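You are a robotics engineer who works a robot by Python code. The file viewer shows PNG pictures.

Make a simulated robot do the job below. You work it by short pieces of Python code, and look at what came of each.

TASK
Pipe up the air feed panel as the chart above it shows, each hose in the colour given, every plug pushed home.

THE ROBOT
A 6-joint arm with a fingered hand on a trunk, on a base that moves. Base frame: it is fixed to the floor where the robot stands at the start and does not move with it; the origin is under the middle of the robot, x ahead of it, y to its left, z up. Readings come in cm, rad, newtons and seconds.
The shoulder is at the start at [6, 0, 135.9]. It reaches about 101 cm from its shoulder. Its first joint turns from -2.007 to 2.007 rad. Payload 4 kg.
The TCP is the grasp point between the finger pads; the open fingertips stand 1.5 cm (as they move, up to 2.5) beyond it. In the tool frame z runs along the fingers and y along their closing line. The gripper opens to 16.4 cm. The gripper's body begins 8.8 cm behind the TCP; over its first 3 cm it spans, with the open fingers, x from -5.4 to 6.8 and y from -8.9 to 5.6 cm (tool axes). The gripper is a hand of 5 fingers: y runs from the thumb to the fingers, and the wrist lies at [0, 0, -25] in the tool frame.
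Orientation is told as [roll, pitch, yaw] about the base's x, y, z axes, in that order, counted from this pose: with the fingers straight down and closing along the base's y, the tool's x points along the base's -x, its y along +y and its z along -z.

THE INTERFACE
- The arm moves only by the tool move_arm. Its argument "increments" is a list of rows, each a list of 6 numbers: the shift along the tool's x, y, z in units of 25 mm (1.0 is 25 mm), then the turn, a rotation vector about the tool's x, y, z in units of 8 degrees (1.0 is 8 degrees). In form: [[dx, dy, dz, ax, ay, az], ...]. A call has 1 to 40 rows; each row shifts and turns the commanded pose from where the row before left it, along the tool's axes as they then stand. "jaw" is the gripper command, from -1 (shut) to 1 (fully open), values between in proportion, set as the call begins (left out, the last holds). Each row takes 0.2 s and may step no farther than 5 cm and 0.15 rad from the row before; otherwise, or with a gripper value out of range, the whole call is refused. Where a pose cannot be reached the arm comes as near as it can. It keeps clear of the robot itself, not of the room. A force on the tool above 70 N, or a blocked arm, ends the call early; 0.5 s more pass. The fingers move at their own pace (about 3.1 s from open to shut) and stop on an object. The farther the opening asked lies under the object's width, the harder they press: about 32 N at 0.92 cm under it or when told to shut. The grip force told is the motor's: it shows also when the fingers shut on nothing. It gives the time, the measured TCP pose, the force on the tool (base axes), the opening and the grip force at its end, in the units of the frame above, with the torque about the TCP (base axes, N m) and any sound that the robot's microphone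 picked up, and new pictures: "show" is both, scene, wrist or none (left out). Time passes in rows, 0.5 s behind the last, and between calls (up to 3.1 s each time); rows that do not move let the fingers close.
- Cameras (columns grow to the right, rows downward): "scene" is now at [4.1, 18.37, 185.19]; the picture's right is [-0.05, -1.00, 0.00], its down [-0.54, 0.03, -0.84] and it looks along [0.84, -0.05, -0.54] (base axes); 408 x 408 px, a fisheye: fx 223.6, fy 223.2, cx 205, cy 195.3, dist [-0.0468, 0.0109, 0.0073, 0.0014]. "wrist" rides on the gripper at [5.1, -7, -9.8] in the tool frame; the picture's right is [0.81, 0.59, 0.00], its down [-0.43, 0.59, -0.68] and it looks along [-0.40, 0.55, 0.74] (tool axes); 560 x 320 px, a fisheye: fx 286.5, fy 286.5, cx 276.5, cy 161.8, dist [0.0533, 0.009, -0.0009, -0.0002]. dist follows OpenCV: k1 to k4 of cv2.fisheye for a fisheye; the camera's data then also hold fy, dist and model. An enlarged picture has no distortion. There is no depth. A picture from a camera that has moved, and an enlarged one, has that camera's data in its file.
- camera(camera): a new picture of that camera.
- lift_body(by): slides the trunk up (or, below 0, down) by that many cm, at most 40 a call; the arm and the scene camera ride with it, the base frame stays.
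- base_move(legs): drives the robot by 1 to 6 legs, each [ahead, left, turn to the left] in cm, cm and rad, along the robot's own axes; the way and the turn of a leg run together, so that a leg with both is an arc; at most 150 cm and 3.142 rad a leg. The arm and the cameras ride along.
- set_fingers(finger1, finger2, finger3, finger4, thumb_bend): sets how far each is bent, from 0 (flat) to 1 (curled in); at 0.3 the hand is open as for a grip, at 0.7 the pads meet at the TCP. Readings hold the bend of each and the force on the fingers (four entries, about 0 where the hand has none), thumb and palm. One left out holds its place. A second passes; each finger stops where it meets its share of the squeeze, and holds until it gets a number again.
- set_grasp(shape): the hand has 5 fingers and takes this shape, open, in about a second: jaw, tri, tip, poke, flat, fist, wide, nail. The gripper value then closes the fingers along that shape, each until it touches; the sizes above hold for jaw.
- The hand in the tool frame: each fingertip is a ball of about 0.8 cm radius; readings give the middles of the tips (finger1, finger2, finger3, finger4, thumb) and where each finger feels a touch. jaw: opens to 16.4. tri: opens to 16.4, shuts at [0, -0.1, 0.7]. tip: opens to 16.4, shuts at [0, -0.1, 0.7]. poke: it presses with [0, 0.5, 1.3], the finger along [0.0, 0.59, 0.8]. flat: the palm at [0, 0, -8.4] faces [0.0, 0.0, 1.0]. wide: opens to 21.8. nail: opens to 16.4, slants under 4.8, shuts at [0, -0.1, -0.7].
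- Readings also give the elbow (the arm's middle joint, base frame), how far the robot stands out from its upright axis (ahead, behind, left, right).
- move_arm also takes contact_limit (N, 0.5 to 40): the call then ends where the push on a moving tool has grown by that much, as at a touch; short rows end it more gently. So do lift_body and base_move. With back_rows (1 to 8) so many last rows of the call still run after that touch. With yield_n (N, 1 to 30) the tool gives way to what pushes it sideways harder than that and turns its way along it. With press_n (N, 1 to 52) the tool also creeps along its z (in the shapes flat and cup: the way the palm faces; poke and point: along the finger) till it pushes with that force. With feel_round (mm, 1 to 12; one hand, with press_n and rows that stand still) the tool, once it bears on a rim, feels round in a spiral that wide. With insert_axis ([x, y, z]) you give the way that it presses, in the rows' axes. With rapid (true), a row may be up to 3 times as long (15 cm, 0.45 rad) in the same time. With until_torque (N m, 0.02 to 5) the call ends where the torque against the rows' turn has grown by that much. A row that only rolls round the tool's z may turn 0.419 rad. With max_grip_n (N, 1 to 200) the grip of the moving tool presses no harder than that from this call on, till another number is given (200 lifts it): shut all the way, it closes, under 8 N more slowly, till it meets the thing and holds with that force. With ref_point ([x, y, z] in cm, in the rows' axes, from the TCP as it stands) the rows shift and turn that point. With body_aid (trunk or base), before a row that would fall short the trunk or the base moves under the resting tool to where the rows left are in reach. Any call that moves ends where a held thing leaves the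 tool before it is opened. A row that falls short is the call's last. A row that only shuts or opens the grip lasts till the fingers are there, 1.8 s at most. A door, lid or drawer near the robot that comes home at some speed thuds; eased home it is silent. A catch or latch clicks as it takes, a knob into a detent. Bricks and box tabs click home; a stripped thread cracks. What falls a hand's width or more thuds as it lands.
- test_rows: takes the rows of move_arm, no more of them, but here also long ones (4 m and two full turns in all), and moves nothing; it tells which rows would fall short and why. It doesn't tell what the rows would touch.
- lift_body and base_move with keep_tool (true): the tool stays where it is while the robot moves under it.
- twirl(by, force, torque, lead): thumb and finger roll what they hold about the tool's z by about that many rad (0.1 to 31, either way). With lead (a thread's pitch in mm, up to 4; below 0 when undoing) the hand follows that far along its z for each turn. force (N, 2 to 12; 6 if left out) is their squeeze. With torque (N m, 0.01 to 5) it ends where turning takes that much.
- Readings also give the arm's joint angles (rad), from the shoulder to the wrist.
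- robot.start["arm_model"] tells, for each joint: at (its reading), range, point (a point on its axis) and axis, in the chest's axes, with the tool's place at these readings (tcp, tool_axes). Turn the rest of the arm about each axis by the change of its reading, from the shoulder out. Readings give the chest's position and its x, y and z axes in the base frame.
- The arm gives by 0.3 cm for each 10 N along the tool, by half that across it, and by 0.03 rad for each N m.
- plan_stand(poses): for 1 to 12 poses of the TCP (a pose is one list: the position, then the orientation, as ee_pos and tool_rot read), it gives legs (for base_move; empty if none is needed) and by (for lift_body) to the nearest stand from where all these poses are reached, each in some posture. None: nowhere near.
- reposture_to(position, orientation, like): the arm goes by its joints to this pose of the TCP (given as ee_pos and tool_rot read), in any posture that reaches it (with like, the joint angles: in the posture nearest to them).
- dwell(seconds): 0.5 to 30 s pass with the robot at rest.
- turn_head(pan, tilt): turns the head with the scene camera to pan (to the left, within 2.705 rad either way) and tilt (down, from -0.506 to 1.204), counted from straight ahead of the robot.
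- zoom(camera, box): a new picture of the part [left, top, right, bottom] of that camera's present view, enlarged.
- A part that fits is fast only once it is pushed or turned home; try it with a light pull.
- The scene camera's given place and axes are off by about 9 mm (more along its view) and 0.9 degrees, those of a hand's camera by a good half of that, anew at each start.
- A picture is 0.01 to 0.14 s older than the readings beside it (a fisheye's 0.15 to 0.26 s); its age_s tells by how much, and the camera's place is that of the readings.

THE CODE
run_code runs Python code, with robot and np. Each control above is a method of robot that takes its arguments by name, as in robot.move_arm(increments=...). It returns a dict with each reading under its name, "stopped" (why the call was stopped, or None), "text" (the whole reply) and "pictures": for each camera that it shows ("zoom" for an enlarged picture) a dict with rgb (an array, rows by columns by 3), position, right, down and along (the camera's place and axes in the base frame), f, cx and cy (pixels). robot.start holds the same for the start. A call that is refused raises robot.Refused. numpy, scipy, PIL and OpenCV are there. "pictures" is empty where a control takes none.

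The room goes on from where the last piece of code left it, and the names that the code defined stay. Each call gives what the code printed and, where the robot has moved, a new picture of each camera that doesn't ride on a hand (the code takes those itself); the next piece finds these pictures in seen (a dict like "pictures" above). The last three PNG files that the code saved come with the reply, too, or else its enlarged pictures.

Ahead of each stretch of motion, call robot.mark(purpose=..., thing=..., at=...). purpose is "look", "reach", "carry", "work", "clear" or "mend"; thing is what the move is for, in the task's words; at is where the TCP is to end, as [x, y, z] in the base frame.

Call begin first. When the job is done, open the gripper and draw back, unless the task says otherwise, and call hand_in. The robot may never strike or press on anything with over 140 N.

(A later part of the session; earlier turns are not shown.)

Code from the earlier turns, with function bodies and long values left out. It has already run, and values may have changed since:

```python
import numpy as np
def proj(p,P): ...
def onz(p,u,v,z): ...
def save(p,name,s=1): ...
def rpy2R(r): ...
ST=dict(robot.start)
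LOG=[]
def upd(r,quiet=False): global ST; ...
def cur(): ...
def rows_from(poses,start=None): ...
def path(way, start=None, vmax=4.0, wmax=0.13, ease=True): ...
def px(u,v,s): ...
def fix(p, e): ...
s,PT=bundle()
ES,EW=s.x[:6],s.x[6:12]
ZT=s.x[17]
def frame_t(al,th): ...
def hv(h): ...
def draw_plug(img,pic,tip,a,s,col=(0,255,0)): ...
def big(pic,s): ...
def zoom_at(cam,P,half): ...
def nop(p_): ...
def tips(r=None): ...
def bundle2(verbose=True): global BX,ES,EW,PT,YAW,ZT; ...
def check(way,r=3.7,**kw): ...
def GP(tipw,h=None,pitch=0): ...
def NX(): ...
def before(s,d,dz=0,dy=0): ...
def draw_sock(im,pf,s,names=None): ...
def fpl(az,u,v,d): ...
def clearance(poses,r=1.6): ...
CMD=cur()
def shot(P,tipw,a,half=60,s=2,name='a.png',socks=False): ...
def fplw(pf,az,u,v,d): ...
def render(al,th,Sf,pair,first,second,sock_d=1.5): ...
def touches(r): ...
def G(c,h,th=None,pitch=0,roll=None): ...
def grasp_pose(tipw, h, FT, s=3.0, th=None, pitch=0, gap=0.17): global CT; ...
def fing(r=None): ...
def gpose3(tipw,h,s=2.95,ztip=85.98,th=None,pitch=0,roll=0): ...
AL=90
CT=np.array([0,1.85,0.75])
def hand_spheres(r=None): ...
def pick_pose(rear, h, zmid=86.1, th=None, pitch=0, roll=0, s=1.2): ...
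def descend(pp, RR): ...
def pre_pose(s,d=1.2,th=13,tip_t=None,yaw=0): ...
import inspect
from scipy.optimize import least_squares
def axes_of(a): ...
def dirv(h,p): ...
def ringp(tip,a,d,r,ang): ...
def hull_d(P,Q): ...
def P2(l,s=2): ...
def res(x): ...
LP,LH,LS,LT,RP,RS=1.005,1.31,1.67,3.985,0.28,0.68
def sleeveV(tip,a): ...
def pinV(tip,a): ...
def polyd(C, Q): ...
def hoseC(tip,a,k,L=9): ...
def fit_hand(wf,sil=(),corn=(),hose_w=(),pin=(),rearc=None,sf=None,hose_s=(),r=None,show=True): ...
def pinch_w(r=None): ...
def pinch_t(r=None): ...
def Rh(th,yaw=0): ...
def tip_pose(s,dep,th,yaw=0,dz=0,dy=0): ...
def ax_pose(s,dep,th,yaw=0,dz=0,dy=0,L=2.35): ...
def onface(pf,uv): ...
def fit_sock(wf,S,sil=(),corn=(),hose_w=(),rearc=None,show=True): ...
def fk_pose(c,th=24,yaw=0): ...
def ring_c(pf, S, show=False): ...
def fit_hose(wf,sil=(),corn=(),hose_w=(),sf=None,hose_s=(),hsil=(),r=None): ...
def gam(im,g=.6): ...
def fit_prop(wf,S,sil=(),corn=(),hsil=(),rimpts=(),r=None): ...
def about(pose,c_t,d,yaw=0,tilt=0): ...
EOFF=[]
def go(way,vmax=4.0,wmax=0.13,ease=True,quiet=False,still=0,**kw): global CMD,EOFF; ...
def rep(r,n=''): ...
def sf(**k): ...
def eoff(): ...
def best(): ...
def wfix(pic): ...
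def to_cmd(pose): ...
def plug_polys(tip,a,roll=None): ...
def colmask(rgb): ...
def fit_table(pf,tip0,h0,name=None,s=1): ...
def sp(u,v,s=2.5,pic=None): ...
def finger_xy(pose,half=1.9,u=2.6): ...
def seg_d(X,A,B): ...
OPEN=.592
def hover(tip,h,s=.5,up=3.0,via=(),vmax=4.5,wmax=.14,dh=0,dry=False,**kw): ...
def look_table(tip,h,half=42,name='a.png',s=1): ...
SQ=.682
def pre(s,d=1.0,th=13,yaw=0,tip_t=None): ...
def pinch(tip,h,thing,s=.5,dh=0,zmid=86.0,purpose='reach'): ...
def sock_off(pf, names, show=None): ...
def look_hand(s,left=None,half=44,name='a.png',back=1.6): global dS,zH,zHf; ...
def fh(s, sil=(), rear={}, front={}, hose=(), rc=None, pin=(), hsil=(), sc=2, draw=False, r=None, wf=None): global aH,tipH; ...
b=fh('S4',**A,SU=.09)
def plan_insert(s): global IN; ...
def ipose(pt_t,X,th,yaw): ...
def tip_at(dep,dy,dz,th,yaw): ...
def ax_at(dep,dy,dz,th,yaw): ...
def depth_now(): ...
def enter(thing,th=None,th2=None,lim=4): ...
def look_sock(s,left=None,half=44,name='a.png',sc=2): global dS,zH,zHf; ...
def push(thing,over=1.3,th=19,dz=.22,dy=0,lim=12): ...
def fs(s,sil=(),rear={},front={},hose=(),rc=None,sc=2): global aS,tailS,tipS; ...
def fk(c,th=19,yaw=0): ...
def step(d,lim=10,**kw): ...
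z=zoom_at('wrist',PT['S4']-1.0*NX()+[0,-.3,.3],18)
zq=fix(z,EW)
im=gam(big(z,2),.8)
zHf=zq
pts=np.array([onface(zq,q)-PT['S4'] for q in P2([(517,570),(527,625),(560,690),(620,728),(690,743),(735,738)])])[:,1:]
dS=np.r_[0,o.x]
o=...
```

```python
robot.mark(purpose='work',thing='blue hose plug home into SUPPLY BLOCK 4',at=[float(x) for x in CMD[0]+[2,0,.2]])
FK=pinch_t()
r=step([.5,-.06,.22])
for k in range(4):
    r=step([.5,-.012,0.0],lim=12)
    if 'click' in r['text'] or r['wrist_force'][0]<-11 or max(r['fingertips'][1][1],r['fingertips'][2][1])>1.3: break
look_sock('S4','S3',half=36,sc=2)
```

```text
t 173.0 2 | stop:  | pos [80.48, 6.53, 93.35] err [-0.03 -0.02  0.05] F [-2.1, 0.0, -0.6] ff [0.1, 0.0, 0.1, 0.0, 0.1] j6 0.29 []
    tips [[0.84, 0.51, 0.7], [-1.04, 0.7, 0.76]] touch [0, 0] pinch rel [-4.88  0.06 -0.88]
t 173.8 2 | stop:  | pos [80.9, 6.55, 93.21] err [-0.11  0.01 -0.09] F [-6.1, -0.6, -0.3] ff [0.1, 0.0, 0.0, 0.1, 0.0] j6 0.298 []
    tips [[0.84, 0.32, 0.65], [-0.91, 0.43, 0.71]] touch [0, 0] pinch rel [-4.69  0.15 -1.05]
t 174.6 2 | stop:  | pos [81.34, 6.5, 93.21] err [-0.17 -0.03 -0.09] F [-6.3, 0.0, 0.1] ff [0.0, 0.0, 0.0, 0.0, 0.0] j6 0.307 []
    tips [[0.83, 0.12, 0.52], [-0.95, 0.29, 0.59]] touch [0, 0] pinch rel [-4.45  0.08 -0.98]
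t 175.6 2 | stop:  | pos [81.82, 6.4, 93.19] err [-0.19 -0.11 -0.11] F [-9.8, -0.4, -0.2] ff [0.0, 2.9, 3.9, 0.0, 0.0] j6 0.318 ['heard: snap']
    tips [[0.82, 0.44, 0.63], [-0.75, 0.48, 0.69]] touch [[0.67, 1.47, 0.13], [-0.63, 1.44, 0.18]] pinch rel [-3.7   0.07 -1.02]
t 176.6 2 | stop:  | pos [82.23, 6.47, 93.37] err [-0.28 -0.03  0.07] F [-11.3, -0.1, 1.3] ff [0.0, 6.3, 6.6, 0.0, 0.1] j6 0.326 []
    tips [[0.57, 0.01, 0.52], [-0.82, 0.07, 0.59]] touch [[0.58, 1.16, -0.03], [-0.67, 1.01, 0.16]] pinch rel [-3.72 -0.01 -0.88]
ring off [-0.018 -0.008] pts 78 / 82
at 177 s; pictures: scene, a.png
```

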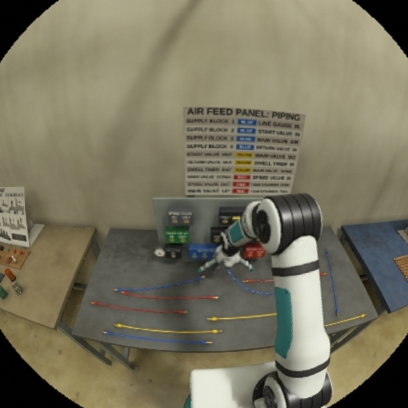

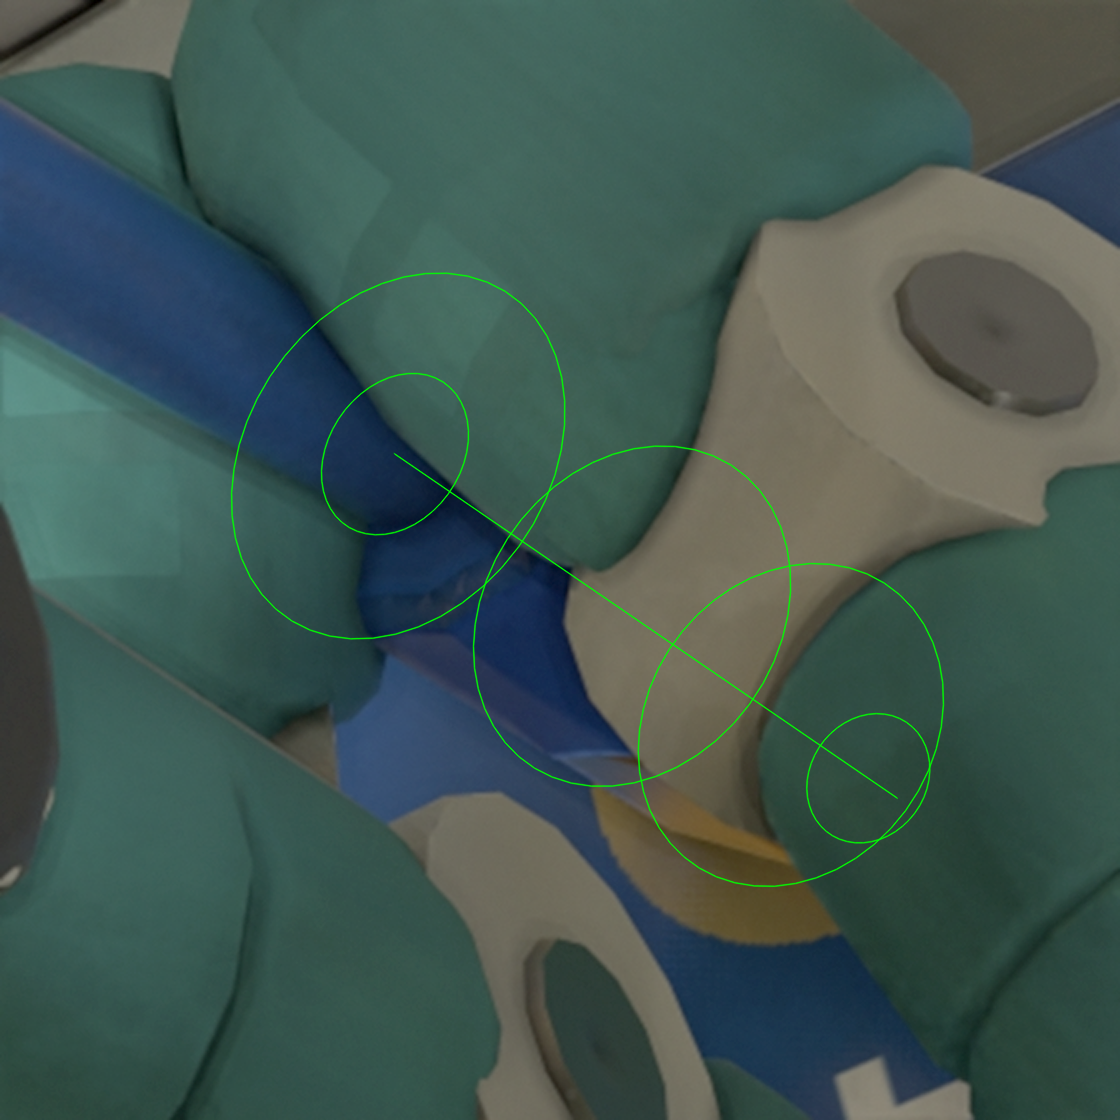

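```python
r=go([about(CMD,FK,[-2.1,.05,0])],vmax=1.0,ease=False,contact_limit=20);print(r['fingertips'][1:3])
robot.mark(purpose='clear',thing='blue hose in SUPPLY BLOCK 4',at=[float(x) for x in CMD[0]])
r=sf(finger2=OPEN,finger3=OPEN)
look_sock('S4','S3',half=40,sc=1.5,name='b.png')
w=robot.camera(camera='wrist')['pictures']['wrist'];wf=fix(w,EW);save(w,'a.png',2)
zs=zoom_at('scene',np.array([68,-15,86.]),75);zsf=fix(zs,ES);save(zs,'c.png',2.5)
```

```text
t 178.2 3 | stop: stopped in row 3: the held thing left the tool; the commanded pose is  | pos [81.04, 6.61, 93.51] err [0. 0. 0.] F [2.7, -1.4, -1.6] ff [0.0, 0.0, 0.1, 0.0, 0.0] j6 0.295 []
[[0.66, 0.79, 0.76], [-0.86, 0.89, 0.83]]
t 180.2 fingers | stop:  | pos [80.72, 6.54, 93.39] err [-0.32 -0.07 -0.12] F [-0.1, 0.4, -0.5] ff [0.0, 0.0, 0.0, 0.0, 0.1] j6 0.291 []
ring off [-0.034 -0.267] pts 53 / 95
at 180 s; pictures: scene, b.png, a.png, c.png
```

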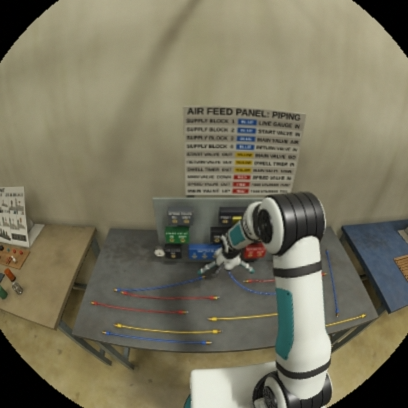

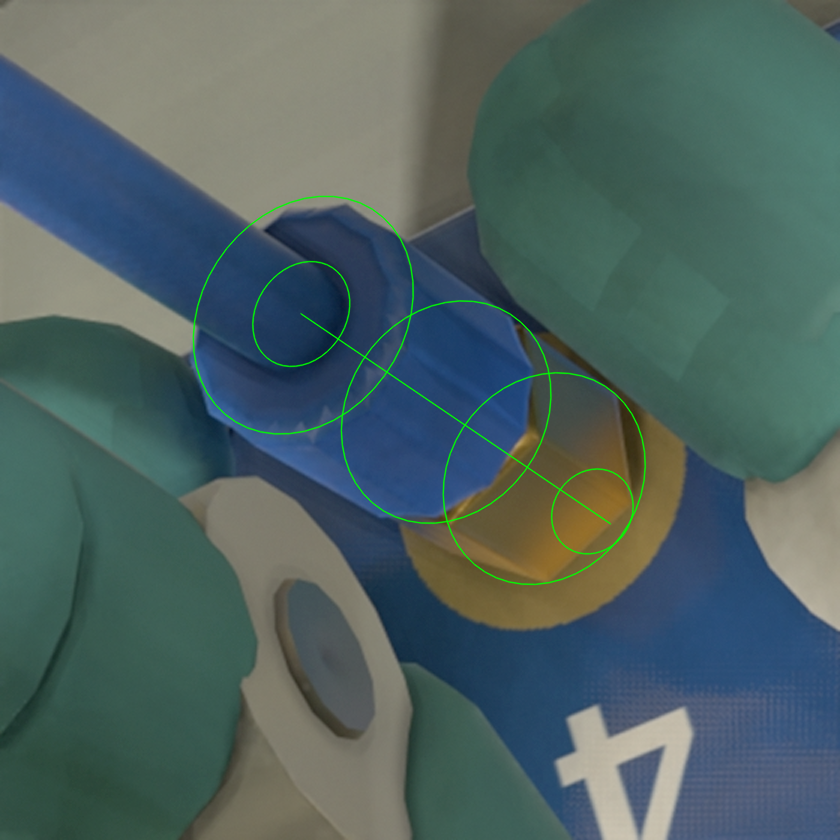

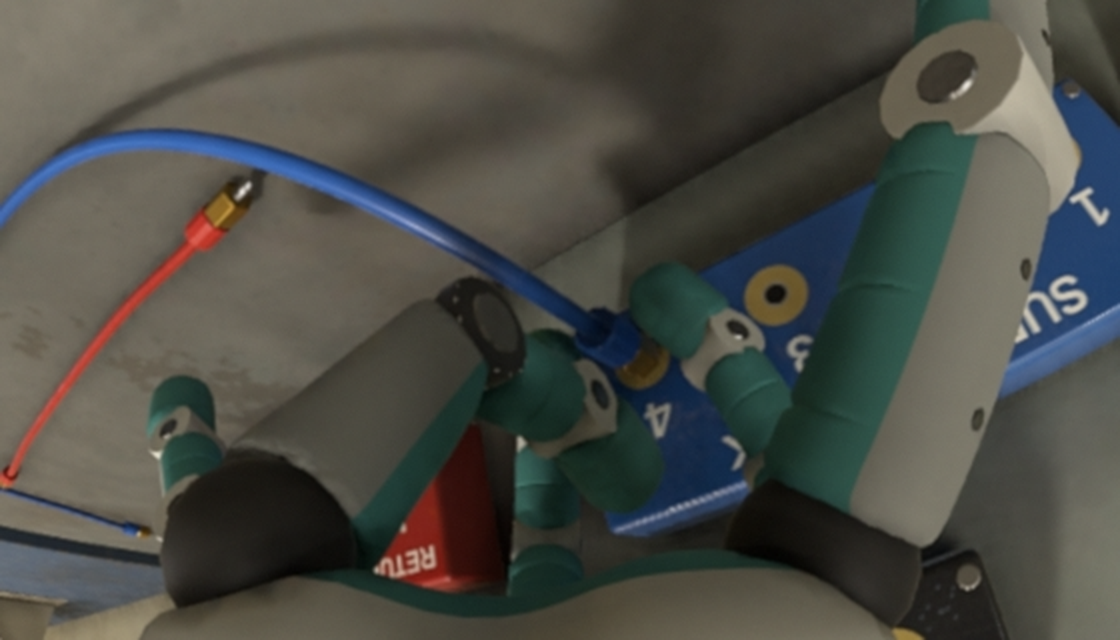

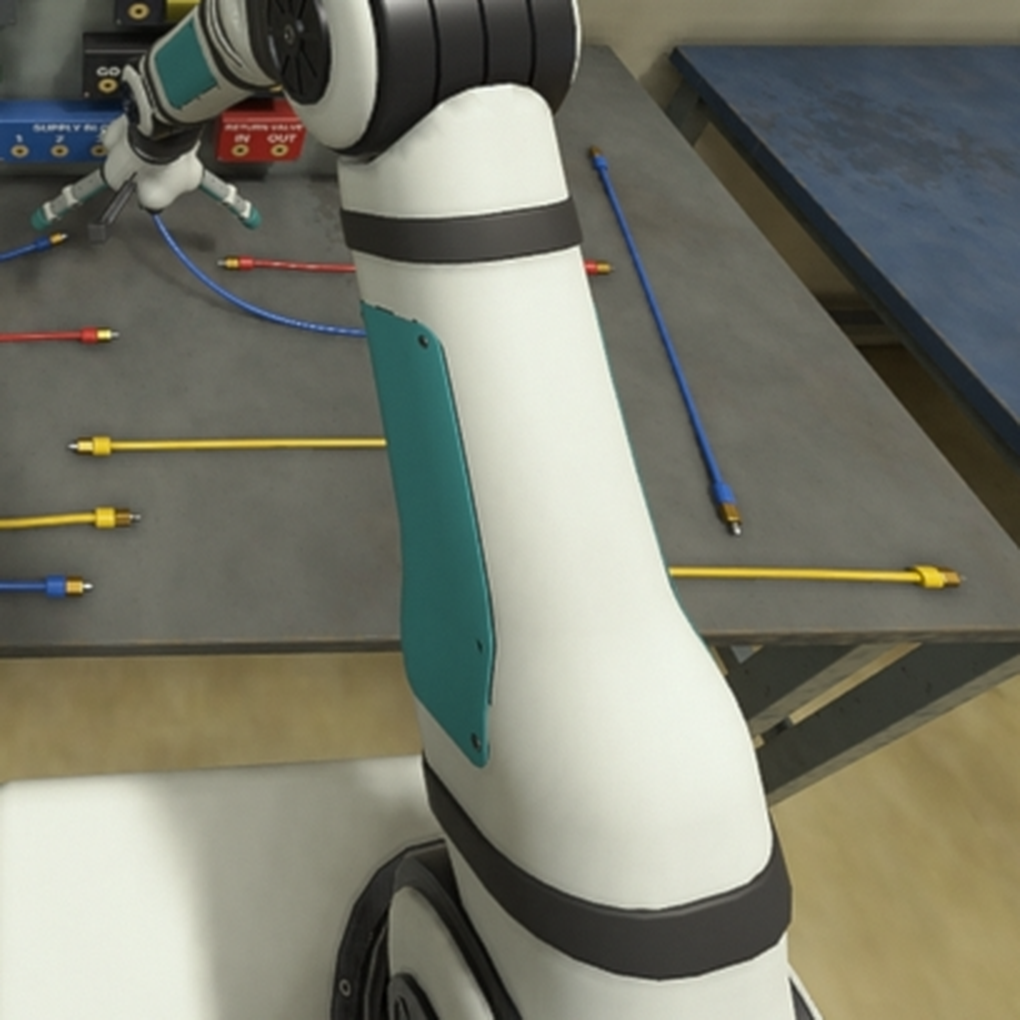

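```python
DONE={'S4':'B3'}
pts=[sp(u,v) for u,v in[(240,304),(280,320),(320,329),(360,333)]];print(np.round(pts,1))
w2=[onz(wf,*px(u,v,2),85.4) for u,v in[(5,220)]];print(w2)
# earlier wrist view of the far plug
p0,R0=np.array([80.63,6.54,94.76]),rpy2R([0.22,0.003,-1.59]);p,R=cur();q=dict(wf);T=R0@R.T
q['position']=p0+T@(wf['position']-p)
for k in('right','down','along'): q[k]=T@wf[k]
print(onz(q,*px(6,315,2),ZT),onz(q,*px(5,338,2),ZT),onz(q,*px(3,200,2),85.4))
```

```text
[[ 71.8  -3.3  85.8]
 [ 69.8  -7.1  85.8]
 [ 68.7 -11.1  85.8]
 [ 68.1 -15.1  85.8]]
[array([ 69.223, -10.05 ,  85.4  ])]
[113.326  -6.393  85.754] [116.023  -5.861  85.754] [104.326  -9.332  85.4  ]
at 180 s; pictures: none, as the robot has not moved
```

```python
R0=np.diag([-1.,1,-1]);print(cur()[1],CMD[1])
import types,builtins
used={}
def names(co):
    s=set(co.co_names)
    for k in co.co_consts:
        if isinstance(k,types.CodeType): s|=names(k)
    return s
for n,f in list(globals().items()):
    if isinstance(f,types.FunctionType) and f.__globals__ is globals():
        for k in names(f.__code__):
            if k in globals() and not callable(globals()[k]) and not isinstance(globals()[k],types.ModuleType): used.setdefault(k,[]).append(n)
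print({k:v[:3] for k,v in used.items()})
pa,Ra=np.array([80.63,6.54,94.76]),rpy2R([0.22,0.003,-1.59]);p,R=cur();q=dict(wf);Tm=Ra@R.T
q['position']=pa+Tm@(wf['position']-p)
for k in('right','down','along'): q[k]=Tm@wf[k]
print(onz(q,*px(6,315,2),ZT),onz(q,*px(5,338,2),ZT),onz(q,*px(3,200,2),85.4))
```

```text
[[ 0.025  0.944  0.329]
 [ 1.    -0.023 -0.01 ]
 [-0.002  0.329 -0.944]] [[ 0.025  0.944  0.329]
 [ 1.    -0.024 -0.008]
 [ 0.     0.329 -0.944]]
{'T': ['proj', 'fk_chest', 'rows_from'], 'robot': ['zm', 'go', 'check'], 'R0': ['rpy2R', 'R2rpy'], 'AM': ['fk_chest'], 'LOG': ['upd'], 'ST': ['upd', 'cur', 'tips'], 'r_': ['rows_from', 'path', 'bundle'], 'CMD': ['go', 'check', 'descend'], 'EOFF': ['go', 'eoff'], 'OBS': ['add', 'bundle'], 'TIPS': ['bundle'], 'ROW': ['bundle', 'bundle2'], 'x': ['bundle', 'ik', 'bundle2'], 'SN': ['bundle', 'harvest', 'bundle2'], 'JI': ['ik', 'margin'], 'RNG': ['margin'], 'CT': ['gpose', 'G', 'grasp_pose'], 'R': ['tool_pt', 'fplw'], 'p': ['tool_pt', 'fplw'], 'EW': ['harvest', 'bundle2', 'zoom_at'], 'ES': ['harvest', 'bundle2', 'zoom_at'], 'PT': ['harvest', 'bundle2', 'clearance'], 'SOBS': ['harvest', 'bundle2'], 'GOBS': ['bundle2', 'gob'], 'YAW': ['bundle2', 'clearance', 'GP'], 'ZC': ['bundle2'], 'KOBS': ['bundle2'], 'ZT': ['bundle2', 'clearance', 'res'], 'BX': ['bundle2'], 'c_': ['bundle2'], 'HS': ['hand_spheres'], 'BLK': ['clearance'], 'AL': ['G', 'pre_pose', 'fit_hand'], 'ROLL': ['G'], 'TH': ['G'], 'RP': ['draw_plug', 'pinV', 'fit_prop'], 'LS': ['draw_plug'], 'RS': ['draw_plug', 'sleeveV', 'fit_hand'], 'LP': ['draw_plug', 'sleeveV', 'pinV'], 'RH': ['draw_plug'], 'LH': ['draw_plug', 'sleeveV', 'fit_hose'], 'TIP_T': ['GP'], 'AX_T': ['GP'], 'CAM_T': ['fpl', 'render'], 'IDX': ['fing'], 'F0': ['fing', 'gpose3'], 'OFF': ['descend'], 'SG': ['res'],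 'sil': ['res'], 'pin': ['res'], 'zrf': ['res'], 'A12': ['res', 'sleeveV', 'pinV'], 'fr': ['res'], 're': ['res'], 'LT': ['sleeveV', 'hoseC', 'fit_hand'], 'RE': ['tip_pose', 'ax_pose'], 'tip_t': ['tip_pose'], 'E': ['tip_pose', 'ax_pose'], 'ax_t': ['ax_pose'], 'SDEP': ['fit_sock'], 'DEP0': ['fit_sock'], 'FK': ['fk_pose', 'fk', 'step'], 'E0': ['fk_pose'], 'RS12': ['plug_polys'], 'zsf': ['sp'], 'TIP0': ['pre', 'look_hand'], 'SQ': ['pinch'], 'dS': ['look_hand', 'fh', 'plan_insert'], 'zH': ['look_hand', 'look_sock'], 'zHf': ['look_hand', 'fh', 'look_sock'], 'aH': ['fh', 'plan_insert'], 'tipH': ['fh', 'plan_insert'], 'IN': ['plan_insert', 'ipose', 'tip_at'], 'tailS': ['fs'], 'aS': ['fs'], 'tipS': ['fs']}
[ 69.632 -20.98   85.754] [ 70.03  -23.519  85.754] [ 67.46  -12.465  85.4  ]
at 180 s; pictures: none, as the robot has not moved
```

```python
TILT=19
def here(): return CMD[0]+eoff(),CMD[1]
def leave(): p,R=here();return (p+[-1.0,0,3.4],R)
def look_wide(name='b.png',s=1.5):
    global wW
    w=robot.camera(camera='wrist')['pictures']['wrist'];wW=wfix(w);save(w,name,s)
tA=np.array([70.3,-25.5,ZT]);hA=-81
via=[leave(),G([74,-8,96.5],-35)]
hover(tA,hA,via=via,up=3.8,dry=True)
robot.mark(purpose='reach',thing='blue hose, second plug',at=[float(x) for x in tA-3.5*hv(hA)])
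r=hover(tA,hA,via=via,up=3.8,vmax=4.5,wmax=.145)
look_wide();tB,hB=look_table(tA,hA,half=60)
```

```text
12 rows {'table': (3.89, 'f2', 11), 'panel': (5.08, 'f3', 0), 'blocks': (1.68, 'f3', 0), 'barrel': (5.89, 'body', 0)}
every row is in reach
fingertips at the last pose, as now bent (base frame): [[79.7, -14.7, 90.2], [71.4, -22.4, 89.8], [67.8, -23.0, 89.8], [57.7, -18.2, 90.2], [69.5, -21.9, 94.5]]
12 rows {'table': (3.89, 'f2', 11), 'panel': (5.06, 'f3', 0), 'blocks': (1.66, 'f3', 0), 'barrel': (5.92, 'body', 0)}
t 183.5 12 | stop:  | pos [69.31, -20.04, 89.91] err [-0.14  0.07 -0.2 ] F [-0.2, -0.6, 0.1] ff [0.1, 0.0, 0.0, 0.0, 0.1] j6 0.473 []
table plug [ 67.03 -25.78] h -94.3 fill 0.89
at 184 s; pictures: scene, b.png, a.png
```

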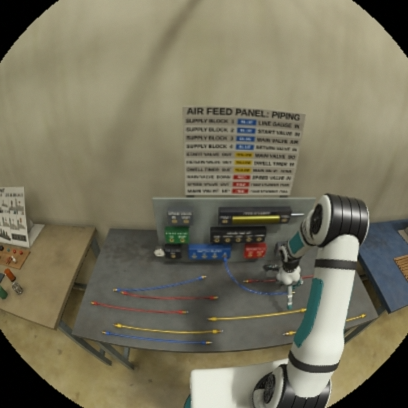

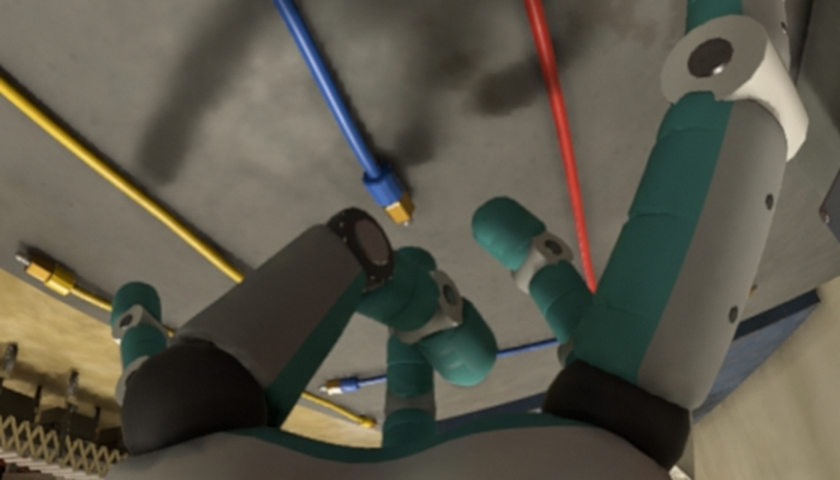

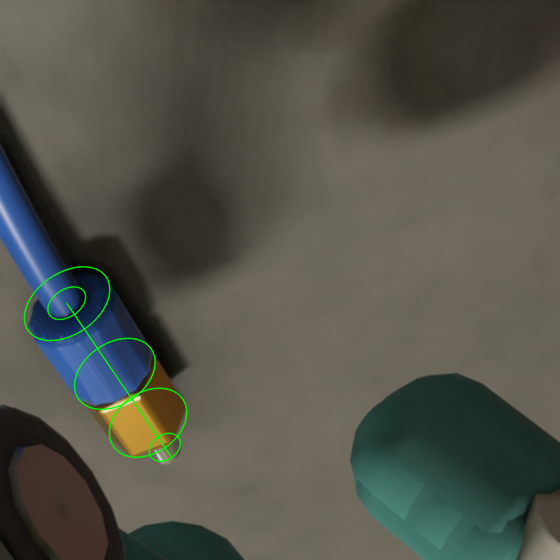

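```python
tB0=tB;tB,hB=look_table(tB,hB,half=40,name='b.png');print(tB-tB0)
def pinch(tip,h,thing,s=.62,dh=0,zmid=86.0,purpose='reach'):
    pose=about(pick_pose(tip-LT*hv(h),h,zmid=zmid,s=s),CT,[0,0,0],dh)
    robot.mark(purpose=purpose,thing=thing,at=[float(x) for x in pose[0]])
    c=to_cmd(pose);r=go([(c[0]+[0,0,1.4],c[1]),c],vmax=1.8,ease=True)
    r=sf(finger2=SQ,finger3=SQ);print('   tips',r['fingertips'][1:3],'touch',(touches(r) or [0]*3)[1:3]);return min(r['finger forces'][1:3])>2.0,c
TIP0=np.array([0.05,4.45,1.95])
def carry(c,s,thing,via=(),yaw=0,lift=(0,0,2.5),lyaw=0,vmax=4.5,wmax=.2,left=None,d=1.0):
    pe=to_cmd(pre(s,d,TILT,yaw))
    robot.mark(purpose='carry',thing=thing,at=[float(x) for x in pe[0]])
    way=[about(c,CT,lift,lyaw)]+[to_cmd(v) for v in via]+[pe]
    r=go(way,vmax=vmax,wmax=wmax,rapid=True,still=1);print('   tips',r['fingertips'][1:3],'touch',(touches(r) or [0]*3)[1:3])
    look_hand(s,left);return r
def dry_carry(tip,h,s,via=(),yaw=0,lift=(0,0,2.5),lyaw=0,vmax=4.5,wmax=.2,d=1.0):
    c=pick_pose(tip-LT*hv(h),h,zmid=86.0,s=.6);way=[about(c,CT,lift,lyaw)]+list(via)+[pre(s,d,TILT,yaw)]
    ps=path(way,c,vmax,wmax);T_=np.array([p+R@TIP0 for p,R in ps])
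    print(len(ps),'rows; pick',clearance([c],(3.2,11.7)),'\n carry',clearance(ps[1:],(1.8,11.7)),'pin max x %.2f'%((T_-PT[s])@NX()).max())
    q=np.array(ST['joint angles']);print(robot.test_rows(increments=rows_from([c]+ps,CMD))['text'].split('fingertips')[0])
via=[G([71,-15,92.5],-52,15),G([77,-7.5,93.6],-14,18)]
dry_carry(tB,hB,'RVin',via,lift=(0,.8,2.5),lyaw=5)
ok,c=pinch(tB,hB,'blue hose, second plug')
if ok: r=carry(c,'RVin','blue hose plug to RETURN VALVE IN',via,lift=(0,.8,2.5),lyaw=5)
```

```text
table plug [ 67.01 -25.82] h -94.6 fill 0.89
[-0.014 -0.038  0.   ]
10 rows; pick {'table': (0.09, 'f2', 0), 'panel': (9.28, 'f1', 0), 'blocks': (7.76, 'f1', 0), 'barrel': (12.41, 'wrist', 0)} 
 carry {'table': (3.81, 'f3', 0), 'panel': (6.23, 'f2', 8), 'blocks': (2.83, 'f2', 8), 'barrel': (6.59, 'wrist', 8)} pin max x -1.00
every row is in reach

t 184.8 4 | stop:  | pos [67.34, -20.53, 86.05] err [-0.17  0.   -0.37] F [0.6, 0.4, -0.4] ff [0.0, 0.0, 0.0, 0.0, 0.0] j6 0.456 []
t 185.8 fingers | stop:  | pos [67.55, -20.71, 86.63] err [ 0.04 -0.18  0.21] F [0.1, -4.7, 11.8] ff [0.0, 7.6, 10.3, 0.0, 0.0] j6 0.466 []
   tips [[1.19, 1.41, 1.15], [-1.33, 1.68, 1.11]] touch [[1.17, 1.24, 1.5], [-1.37, 1.38, 1.71]]
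t 188.4 11 | stop:  | pos [80.1, -5.35, 94.2] err [-0.03  0.02 -0.12] F [-0.3, -1.2, 0.7] ff [0.1, 0.0, 0.0, 0.1, 0.0] j6 0.284 []
   tips [[0.61, 0.58, 0.84], [-0.64, 0.72, 0.72]] touch [0, 0]
no ring
at 188 s; pictures: scene, b.png, a.png
```

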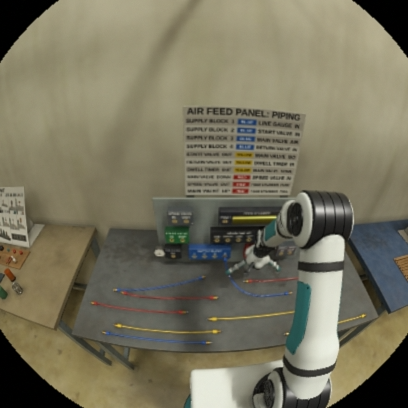

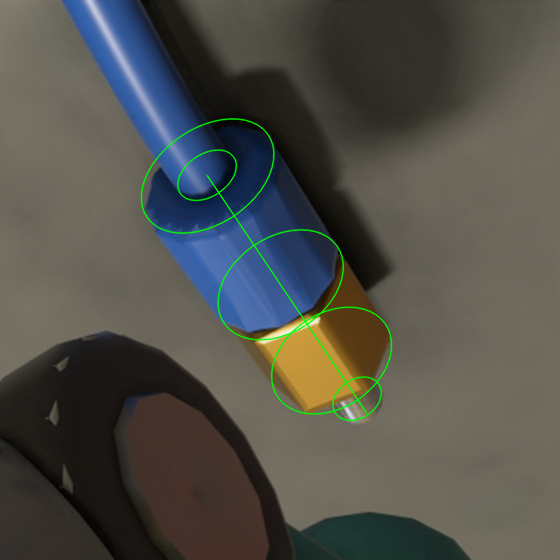

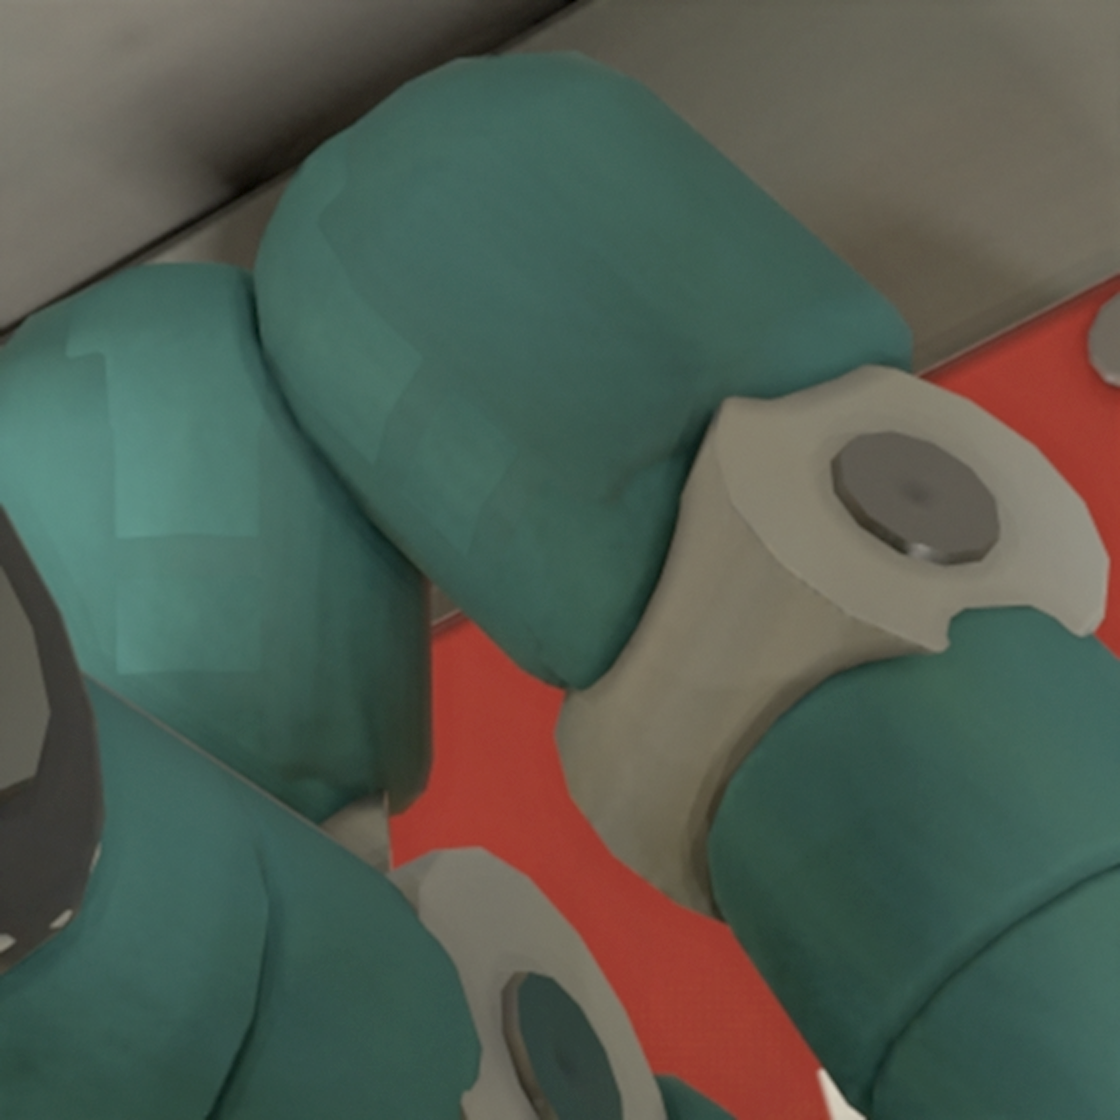

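```python
def eoff(): return np.mean(EOFF[-4:],0) if EOFF else np.zeros(3)
exec(inspect.getsource(go).replace("EOFF=[np.zeros(3)]","EOFF=[]"))
def sf(**k):
    r=upd(robot.set_fingers(**k),True)
    if np.linalg.norm(r['wrist_force'])<1.8: EOFF.append(cur()[0]-CMD[0])
    rep(r,'fingers');return r
def side_hold(r):
    t=touches(r)
    if not t or not t[1] or not t[2] or min(r['finger forces'][1:3])<2: return False
    T_=np.array(r['fingertips']);return (T_[1,0]-t[1][0])>.25 and (t[2][0]-T_[2,0])>.25
def pinch(tip,h,thing,s=.62,dh=0,zmid=86.1,purpose='reach'):
    pose=about(pick_pose(tip-LT*hv(h),h,zmid=zmid,s=s),CT,[0,0,0],dh)
    robot.mark(purpose=purpose,thing=thing,at=[float(x) for x in pose[0]])
    c=to_cmd(pose);r=go([(c[0]+[0,0,1.4],c[1]),c],vmax=1.6,ease=True)
    dz=pose[0][2]-(.7*cur()[0][2]+.3*(CMD[0]+eoff())[2])
    if dz>.13 or dz<-.2: c=(c[0]+[0,0,dz],c[1]);r=go([c],vmax=1,ease=False)
    r=sf(finger2=SQ,finger3=SQ);print('   tips',r['fingertips'][1:3],'touch',(touches(r) or [0]*3)[1:3]);return side_hold(r),c
EOFF=[np.array(v) for v in([-.32,-.07,-.12],[-.14,.07,-.2],[-.17,0,-.37],[-.03,.02,-.12])]
robot.mark(purpose='mend',thing='blue hose, second plug (missed)',at=[float(x) for x in tB-3.5*hv(hB)])
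sf(finger2=OPEN,finger3=OPEN)
r=hover(tB,hB,via=[G([74,-12,93.5],-40,15)],up=3.2,vmax=5,wmax=.2,rapid=True,still=1)
tB,hB=look_table(tB,hB,half=45,name='b.png')
```

```text
t 189.7 fingers | stop:  | pos [80.1, -5.36, 94.17] err [-0.03  0.01 -0.15] F [0.1, 0.0, -0.6] ff [0.0, 0.1, 0.0, 0.1, 0.0] j6 0.284 []
10 rows {'table': (3.5, 'f2', 9), 'panel': (6.07, 'f2', 0), 'blocks': (2.67, 'f2', 0), 'barrel': (7.43, 'wrist', 0)}
t 192.0 11 | stop:  | pos [67.41, -20.71, 89.64] err [-0.13 -0.31 -0.08] F [-0.1, 0.0, 0.4] ff [0.0, 0.0, 0.0, 0.0, 0.0] j6 0.504 []
table plug [ 67.44 -24.21] h -89.2 fill 0.91
at 192 s; pictures: scene, b.png
```

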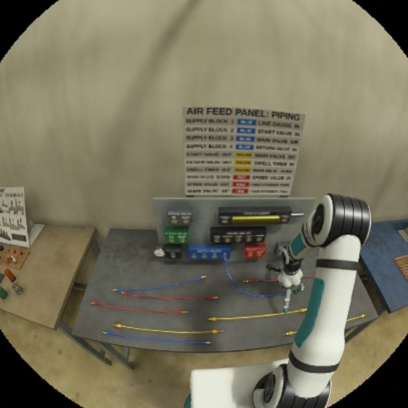

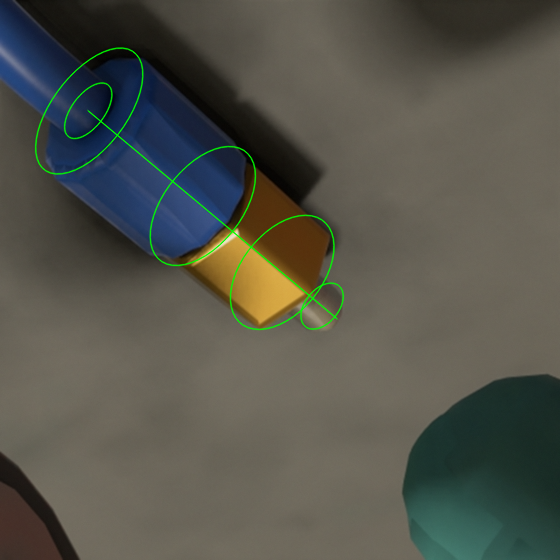

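```python
tB,hB=look_table(tB,hB,half=40,name=None)
ok,c=pinch(tB,hB,'blue hose, second plug',purpose='mend')
if ok: r=carry(c,'RVin','blue hose plug to RETURN VALVE IN',via,lift=(0,.8,2.5),lyaw=5)
```

```text
table plug [ 67.43 -24.2 ] h -89.6 fill 0.90
t 193.2 4 | stop:  | pos [67.31, -18.86, 86.32] err [-0.18 -0.07 -0.28] F [-0.3, -0.4, 0.2] ff [0.0, 0.1, 0.1, 0.0, 0.1] j6 0.435 []
t 194.4 fingers | stop:  | pos [67.37, -19.07, 86.69] err [-0.12 -0.28  0.09] F [0.1, -2.9, 10.3] ff [0.0, 7.0, 11.3, 0.0, 0.0] j6 0.443 []
   tips [[1.26, 1.29, 1.21], [-1.23, 1.41, 1.13]] touch [[0.95, 1.19, 1.33], [-1.21, 1.31, 1.6]]
at 194 s; pictures: scene, 532_zoom.png
```

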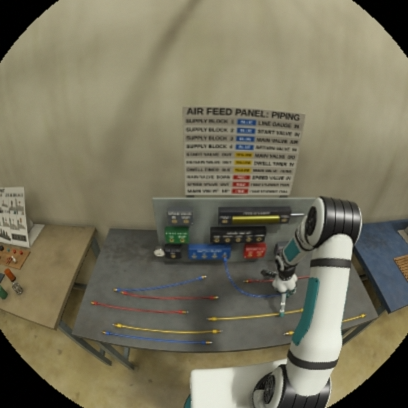

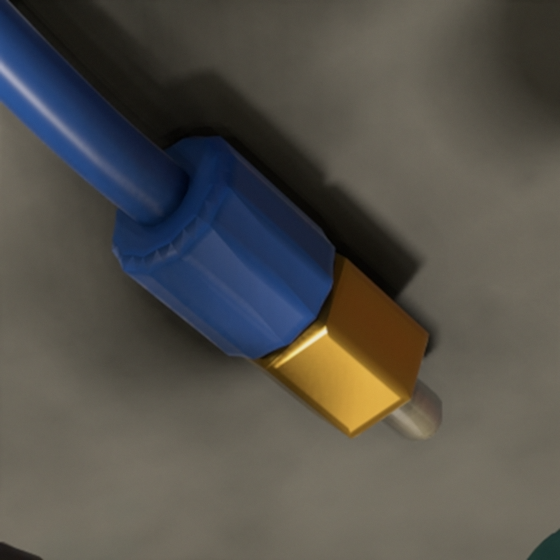

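```python
def ease_up(c):
    r=ST;dz=np.clip((r['wrist_force'][2]-2)/19,.1,.6);c=(c[0]+[0,0,dz],c[1]);r=go([c],vmax=1,ease=False)
    print('   tips',r['fingertips'][1:3],'touch',(touches(r) or [0]*3)[1:3]);return side_hold(r),c
ok,c=ease_up(c)
if ok: r=carry(c,'RVin','blue hose plug to RETURN VALVE IN',via,lift=(0,.8,2.3),lyaw=5)
```

```text
t 195.2 1 | stop:  | pos [67.36, -18.74, 86.79] err [-0.13  0.05 -0.24] F [-0.6, 0.1, 0.8] ff [0.0, 4.5, 4.7, 0.1, 0.1] j6 0.442 []
   tips [[1.22, 1.2, 0.97], [-1.17, 1.04, 1.1]] touch [[0.6, 1.08, 1.17], [-0.63, 1.12, 1.09]]
t 198.5 10 | stop:  | pos [80.06, -5.37, 94.06] err [-0.08 -0.1  -0.26] F [0.3, -0.3, -0.2] ff [0.0, 3.9, 4.3, 0.0, 0.0] j6 0.284 []
   tips [[1.22, 1.2, 0.97], [-1.16, 0.9, 1.16]] touch [[0.6, 1.1, 1.16], [-0.66, 0.95, 1.24]]
ring off [-0.031 -0.118] pts 28 / 28
at 198 s; pictures: scene, a.png
```

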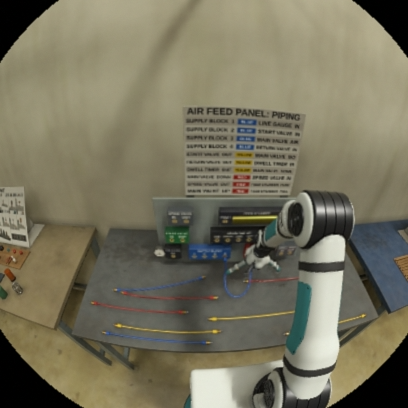

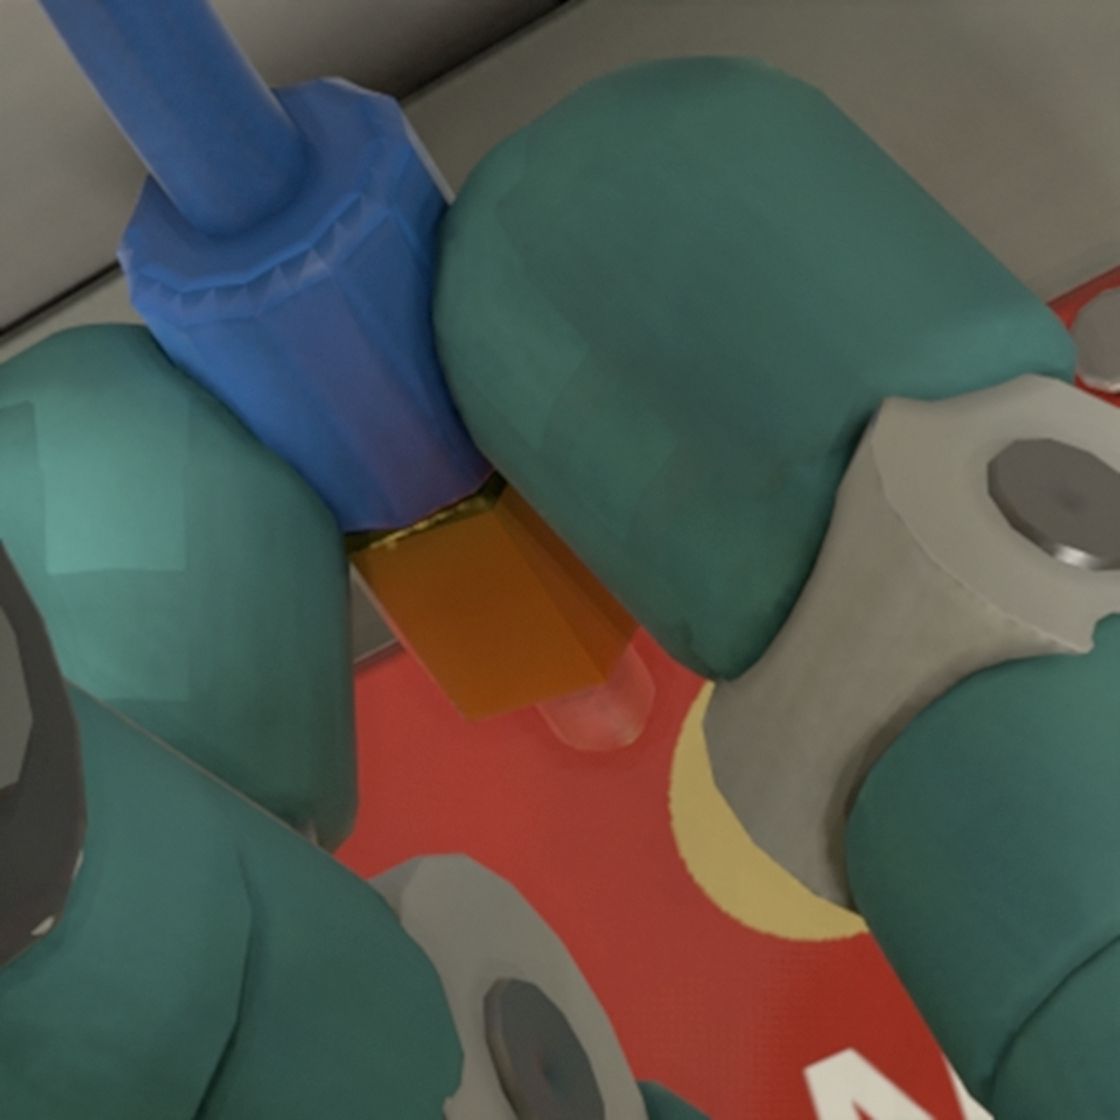

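```python
exec(inspect.getsource(fh).replace("for ro in(1.0,1.6,2.2)","for ro in(.6,1.2,1.8,2.4)"))
b=fh('RVin',sil=[(275,90),(330,78),(395,98),(452,197),(152,178),(119,255),(135,305),(165,345)],rear={1:(355,558),0:(497,510)},front={1:(469,720),0:(603,681)},hsil=[(635,628)],pin=[(540,710),(565,742),(600,751),(637,738),(654,692),(640,652)],hose=[(135,15),(186,90)],rc=(245,172),SU=.1,draw=True)
print(np.round(b.fun,1))
```

```text
Traceback (most recent call last):
  File "code130", line 1, in <module>
    exec(inspect.getsource(fh).replace("for ro in(1.0,1.6,2.2)","for ro in(.6,1.2,1.8,2.4)"))
         ~~~~~~~~~~~~~~~~~^^^^
OSError: could not get source code
at 198 s; pictures: none, as the robot has not moved
```

```python
def go(way,vmax=4.0,wmax=0.13,ease=True,quiet=False,still=0,**kw):
    global CMD,EOFF
    ps=path(way,CMD,vmax,wmax,ease);rows=rows_from(ps,CMD)+[[0.]*6]*still
    assert len(rows)<=40,len(rows)
    r=upd(robot.move_arm(increments=rows,**kw),True)
    if r['stopped']: CMD=cur();EOFF=[]
    else:
        CMD=ps[-1]
        if np.linalg.norm(r['wrist_force'])<2: EOFF.append(cur()[0]-CMD[0])
    if not quiet: rep(r,len(rows))
    return r
def fh(s,sil=(),rear={},front={},hose=(),rc=None,pin=(),hsil=(),sc=2,draw=False,SL=.06,UP0=.2,SU=.1):
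    global tipH,aH
    wf=zHf;r=ST;p,R=cur();T=np.array(r['fingertips'])[1:3];t=touches(r)
    m=T.mean(0)
    if t and t[1] and t[2]: m[0]=(m[0]+(t[1][0]+t[2][0])/2)/2;UP0=np.clip(.1+(np.mean([t[1][2],t[2][2]])-m[2])*1.1,.15,.6)
    m[0]*=.7;mid=p+R@m;pxcm=wf['f']/14
    Q=lambda l:P2(l,sc) if len(l) else ()
    sil,hose,pin,hsil=Q(sil),Q(hose),Q(pin),Q(hsil)
    def res(x):
        tip=x[:3];a=dirv(x[3],x[4]);out=[];sl,hx,_=plug_polys(tip,a,x[5])
        if len(sil): out.append(hull_d(proj(wf,sl),sil)/pxcm/.015)
        if len(hsil): out.append(hull_d(proj(wf,hx),hsil)/pxcm/.015)
        if len(pin): out.append(hull_d(proj(wf,pinV(tip,a)),pin)/pxcm/.025)
        for d,C in((LP+LH,rear),(LP,front)):
            for k,uv in C.items(): out.append((proj(wf,ringp(tip,a,d,RS,x[5]+k*np.pi/3))[0]-P2(uv,sc))/pxcm/(.025 if C is rear else .015))
        if rc is not None: out.append((proj(wf,tip-LT*a)-P2(rc,sc))/pxcm/.06)
        if len(hose): out.append(polyd(proj(wf,hoseC(tip,a,np.r_[x[6:8],0,0])),hose)/pxcm/.025)
        l,u=axes_of(a);e=mid-tip
        out.append([(e@l)/SL,(e@u-UP0)/SU]);out.append(x[6:8]/.1)
        return np.concatenate([np.ravel(o) for o in out])
    a0=R@frame_t(AL,9)[:,0];h0=np.degrees(np.arctan2(a0[1],a0[0]));b=None
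    for ro in(.6,1.2,1.8,2.4):
        o=least_squares(res,np.r_[mid+3*a0-[0,0,.2],h0,6,ro,0,0],loss='soft_l1',f_scale=1.5)
        if b is None or o.cost<b.cost: b=o
    x=b.x;cov=np.linalg.inv(b.jac.T@b.jac+1e-6*np.eye(len(x)));tipH=x[:3];aH=dirv(x[3],x[4]);l,u=axes_of(aH);e=mid-tipH
    b.rms=np.sqrt(np.mean(b.fun**2))
    print('tip-socket',np.round(tipH-PT[s]-dS,2),'head %.1f pitch %.1f roll %.2f'%(x[3]-np.degrees(YAW),x[4],x[5]),'sd',np.round(np.sqrt(np.diag(cov))[:5],2),'rms %.2f max %.1f'%(b.rms,np.abs(b.fun).max()),'pinch %.2f lat %.2f up %.2f (%.2f)'%(-e@aH,e@l,e@u,UP0))
    if draw: im=gam(big(wf,1.3),.75);draw_plug(im,wf,tipH,aH,1.3);save(im,'b.png')
    return b
b=fh('RVin',sil=[(275,90),(330,78),(395,98),(452,197),(152,178),(119,255),(135,305),(165,345)],rear={1:(355,558),0:(497,510)},front={1:(469,720),0:(603,681)},hsil=[(635,628)],pin=[(540,710),(565,742),(600,751),(637,738),(654,692),(640,652)],hose=[(135,15),(186,90)],rc=(245,172),draw=True)
print(np.round(b.fun,1))
```

```text
tip-socket [-1.54 -0.45  0.1 ] head -9.1 pitch 12.7 roll 1.18 sd [0.07 0.03 0.04 0.39 0.8 ] rms 0.55 max 1.1 pinch 2.97 lat -0.01 up 0.35 (0.25)
[-0.4  0.6  0.4 -0.8 -0.8  0.  -0.1 -0.3 -0.2 -0.5  0.1  0.3  0.8  0.4  0.5 -0.5 -0.7 -0.7  0.   0.8  0.3  1.1  0.3  0.6  1.  -0.  -0.3 -0.2  1.
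 -0.3  0.1]
at 198 s; pictures: b.png
```

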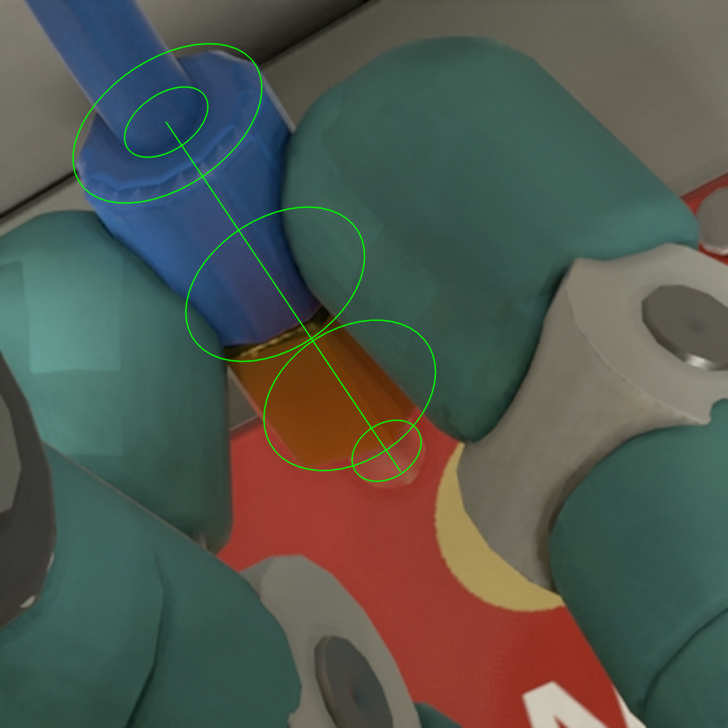

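```python
def enter(thing,th=None,th2=None,lim=4,kyaw=.8,bias=(0,0),dep=.85):
    pit=np.degrees(np.arcsin(aH[2]));L=IN['L']
    th=IN['th']-np.clip(pit-7,0,4) if th is None else th;yw=IN['yaw']-IN['hd']*kyaw
    th2=(19 if L>3.15 else 21.5) if th2 is None else th2;yw2=np.clip(yw,-4,4);IN['yw']=yw2;IN['th2']=th2
    by,bz=bias;p0=pit-(IN['th']-th);dz2=-L*np.sin(np.radians(min(p0,4)))
    way=[tip_at(-.25,.1+by,.15+bz,th,yw),tip_at(.25,-.05+by,-.08+bz,th,yw),ax_at(dep,0,dz2,th2,yw2)]
    robot.mark(purpose='work',thing=thing,at=[float(x) for x in way[-1][0]])
    r=go(way,vmax=.4,wmax=.06,ease=False,contact_limit=lim)
    p,R=cur();d=float((p+R@IN['ax_t']-IN['S'])@NX()+L);print('   depth by hand %.2f'%d,'tips',r['fingertips'][1:3],'touch',(touches(r) or [0]*3)[1:3]);return r,d
plan_insert('RVin')
r,d=enter('blue hose plug into RETURN VALVE IN',bias=(.05,-.05))
look_sock('RVin',half=44)
```

```text
t 200.4 7 | stop:  | pos [82.17, -5.49, 94.53] err [-0.2  -0.1  -0.08] F [-1.4, 0.3, -0.8] ff [0.0, 3.9, 3.5, 0.0, 0.0] j6 0.278 []
   depth by hand 0.73 tips [[1.0, 0.69, 0.89], [-1.18, 0.5, 0.87]] touch [[0.5, 0.69, 1.18], [-0.58, 0.46, 1.07]]
no ring
at 200 s; pictures: scene, a.png
```

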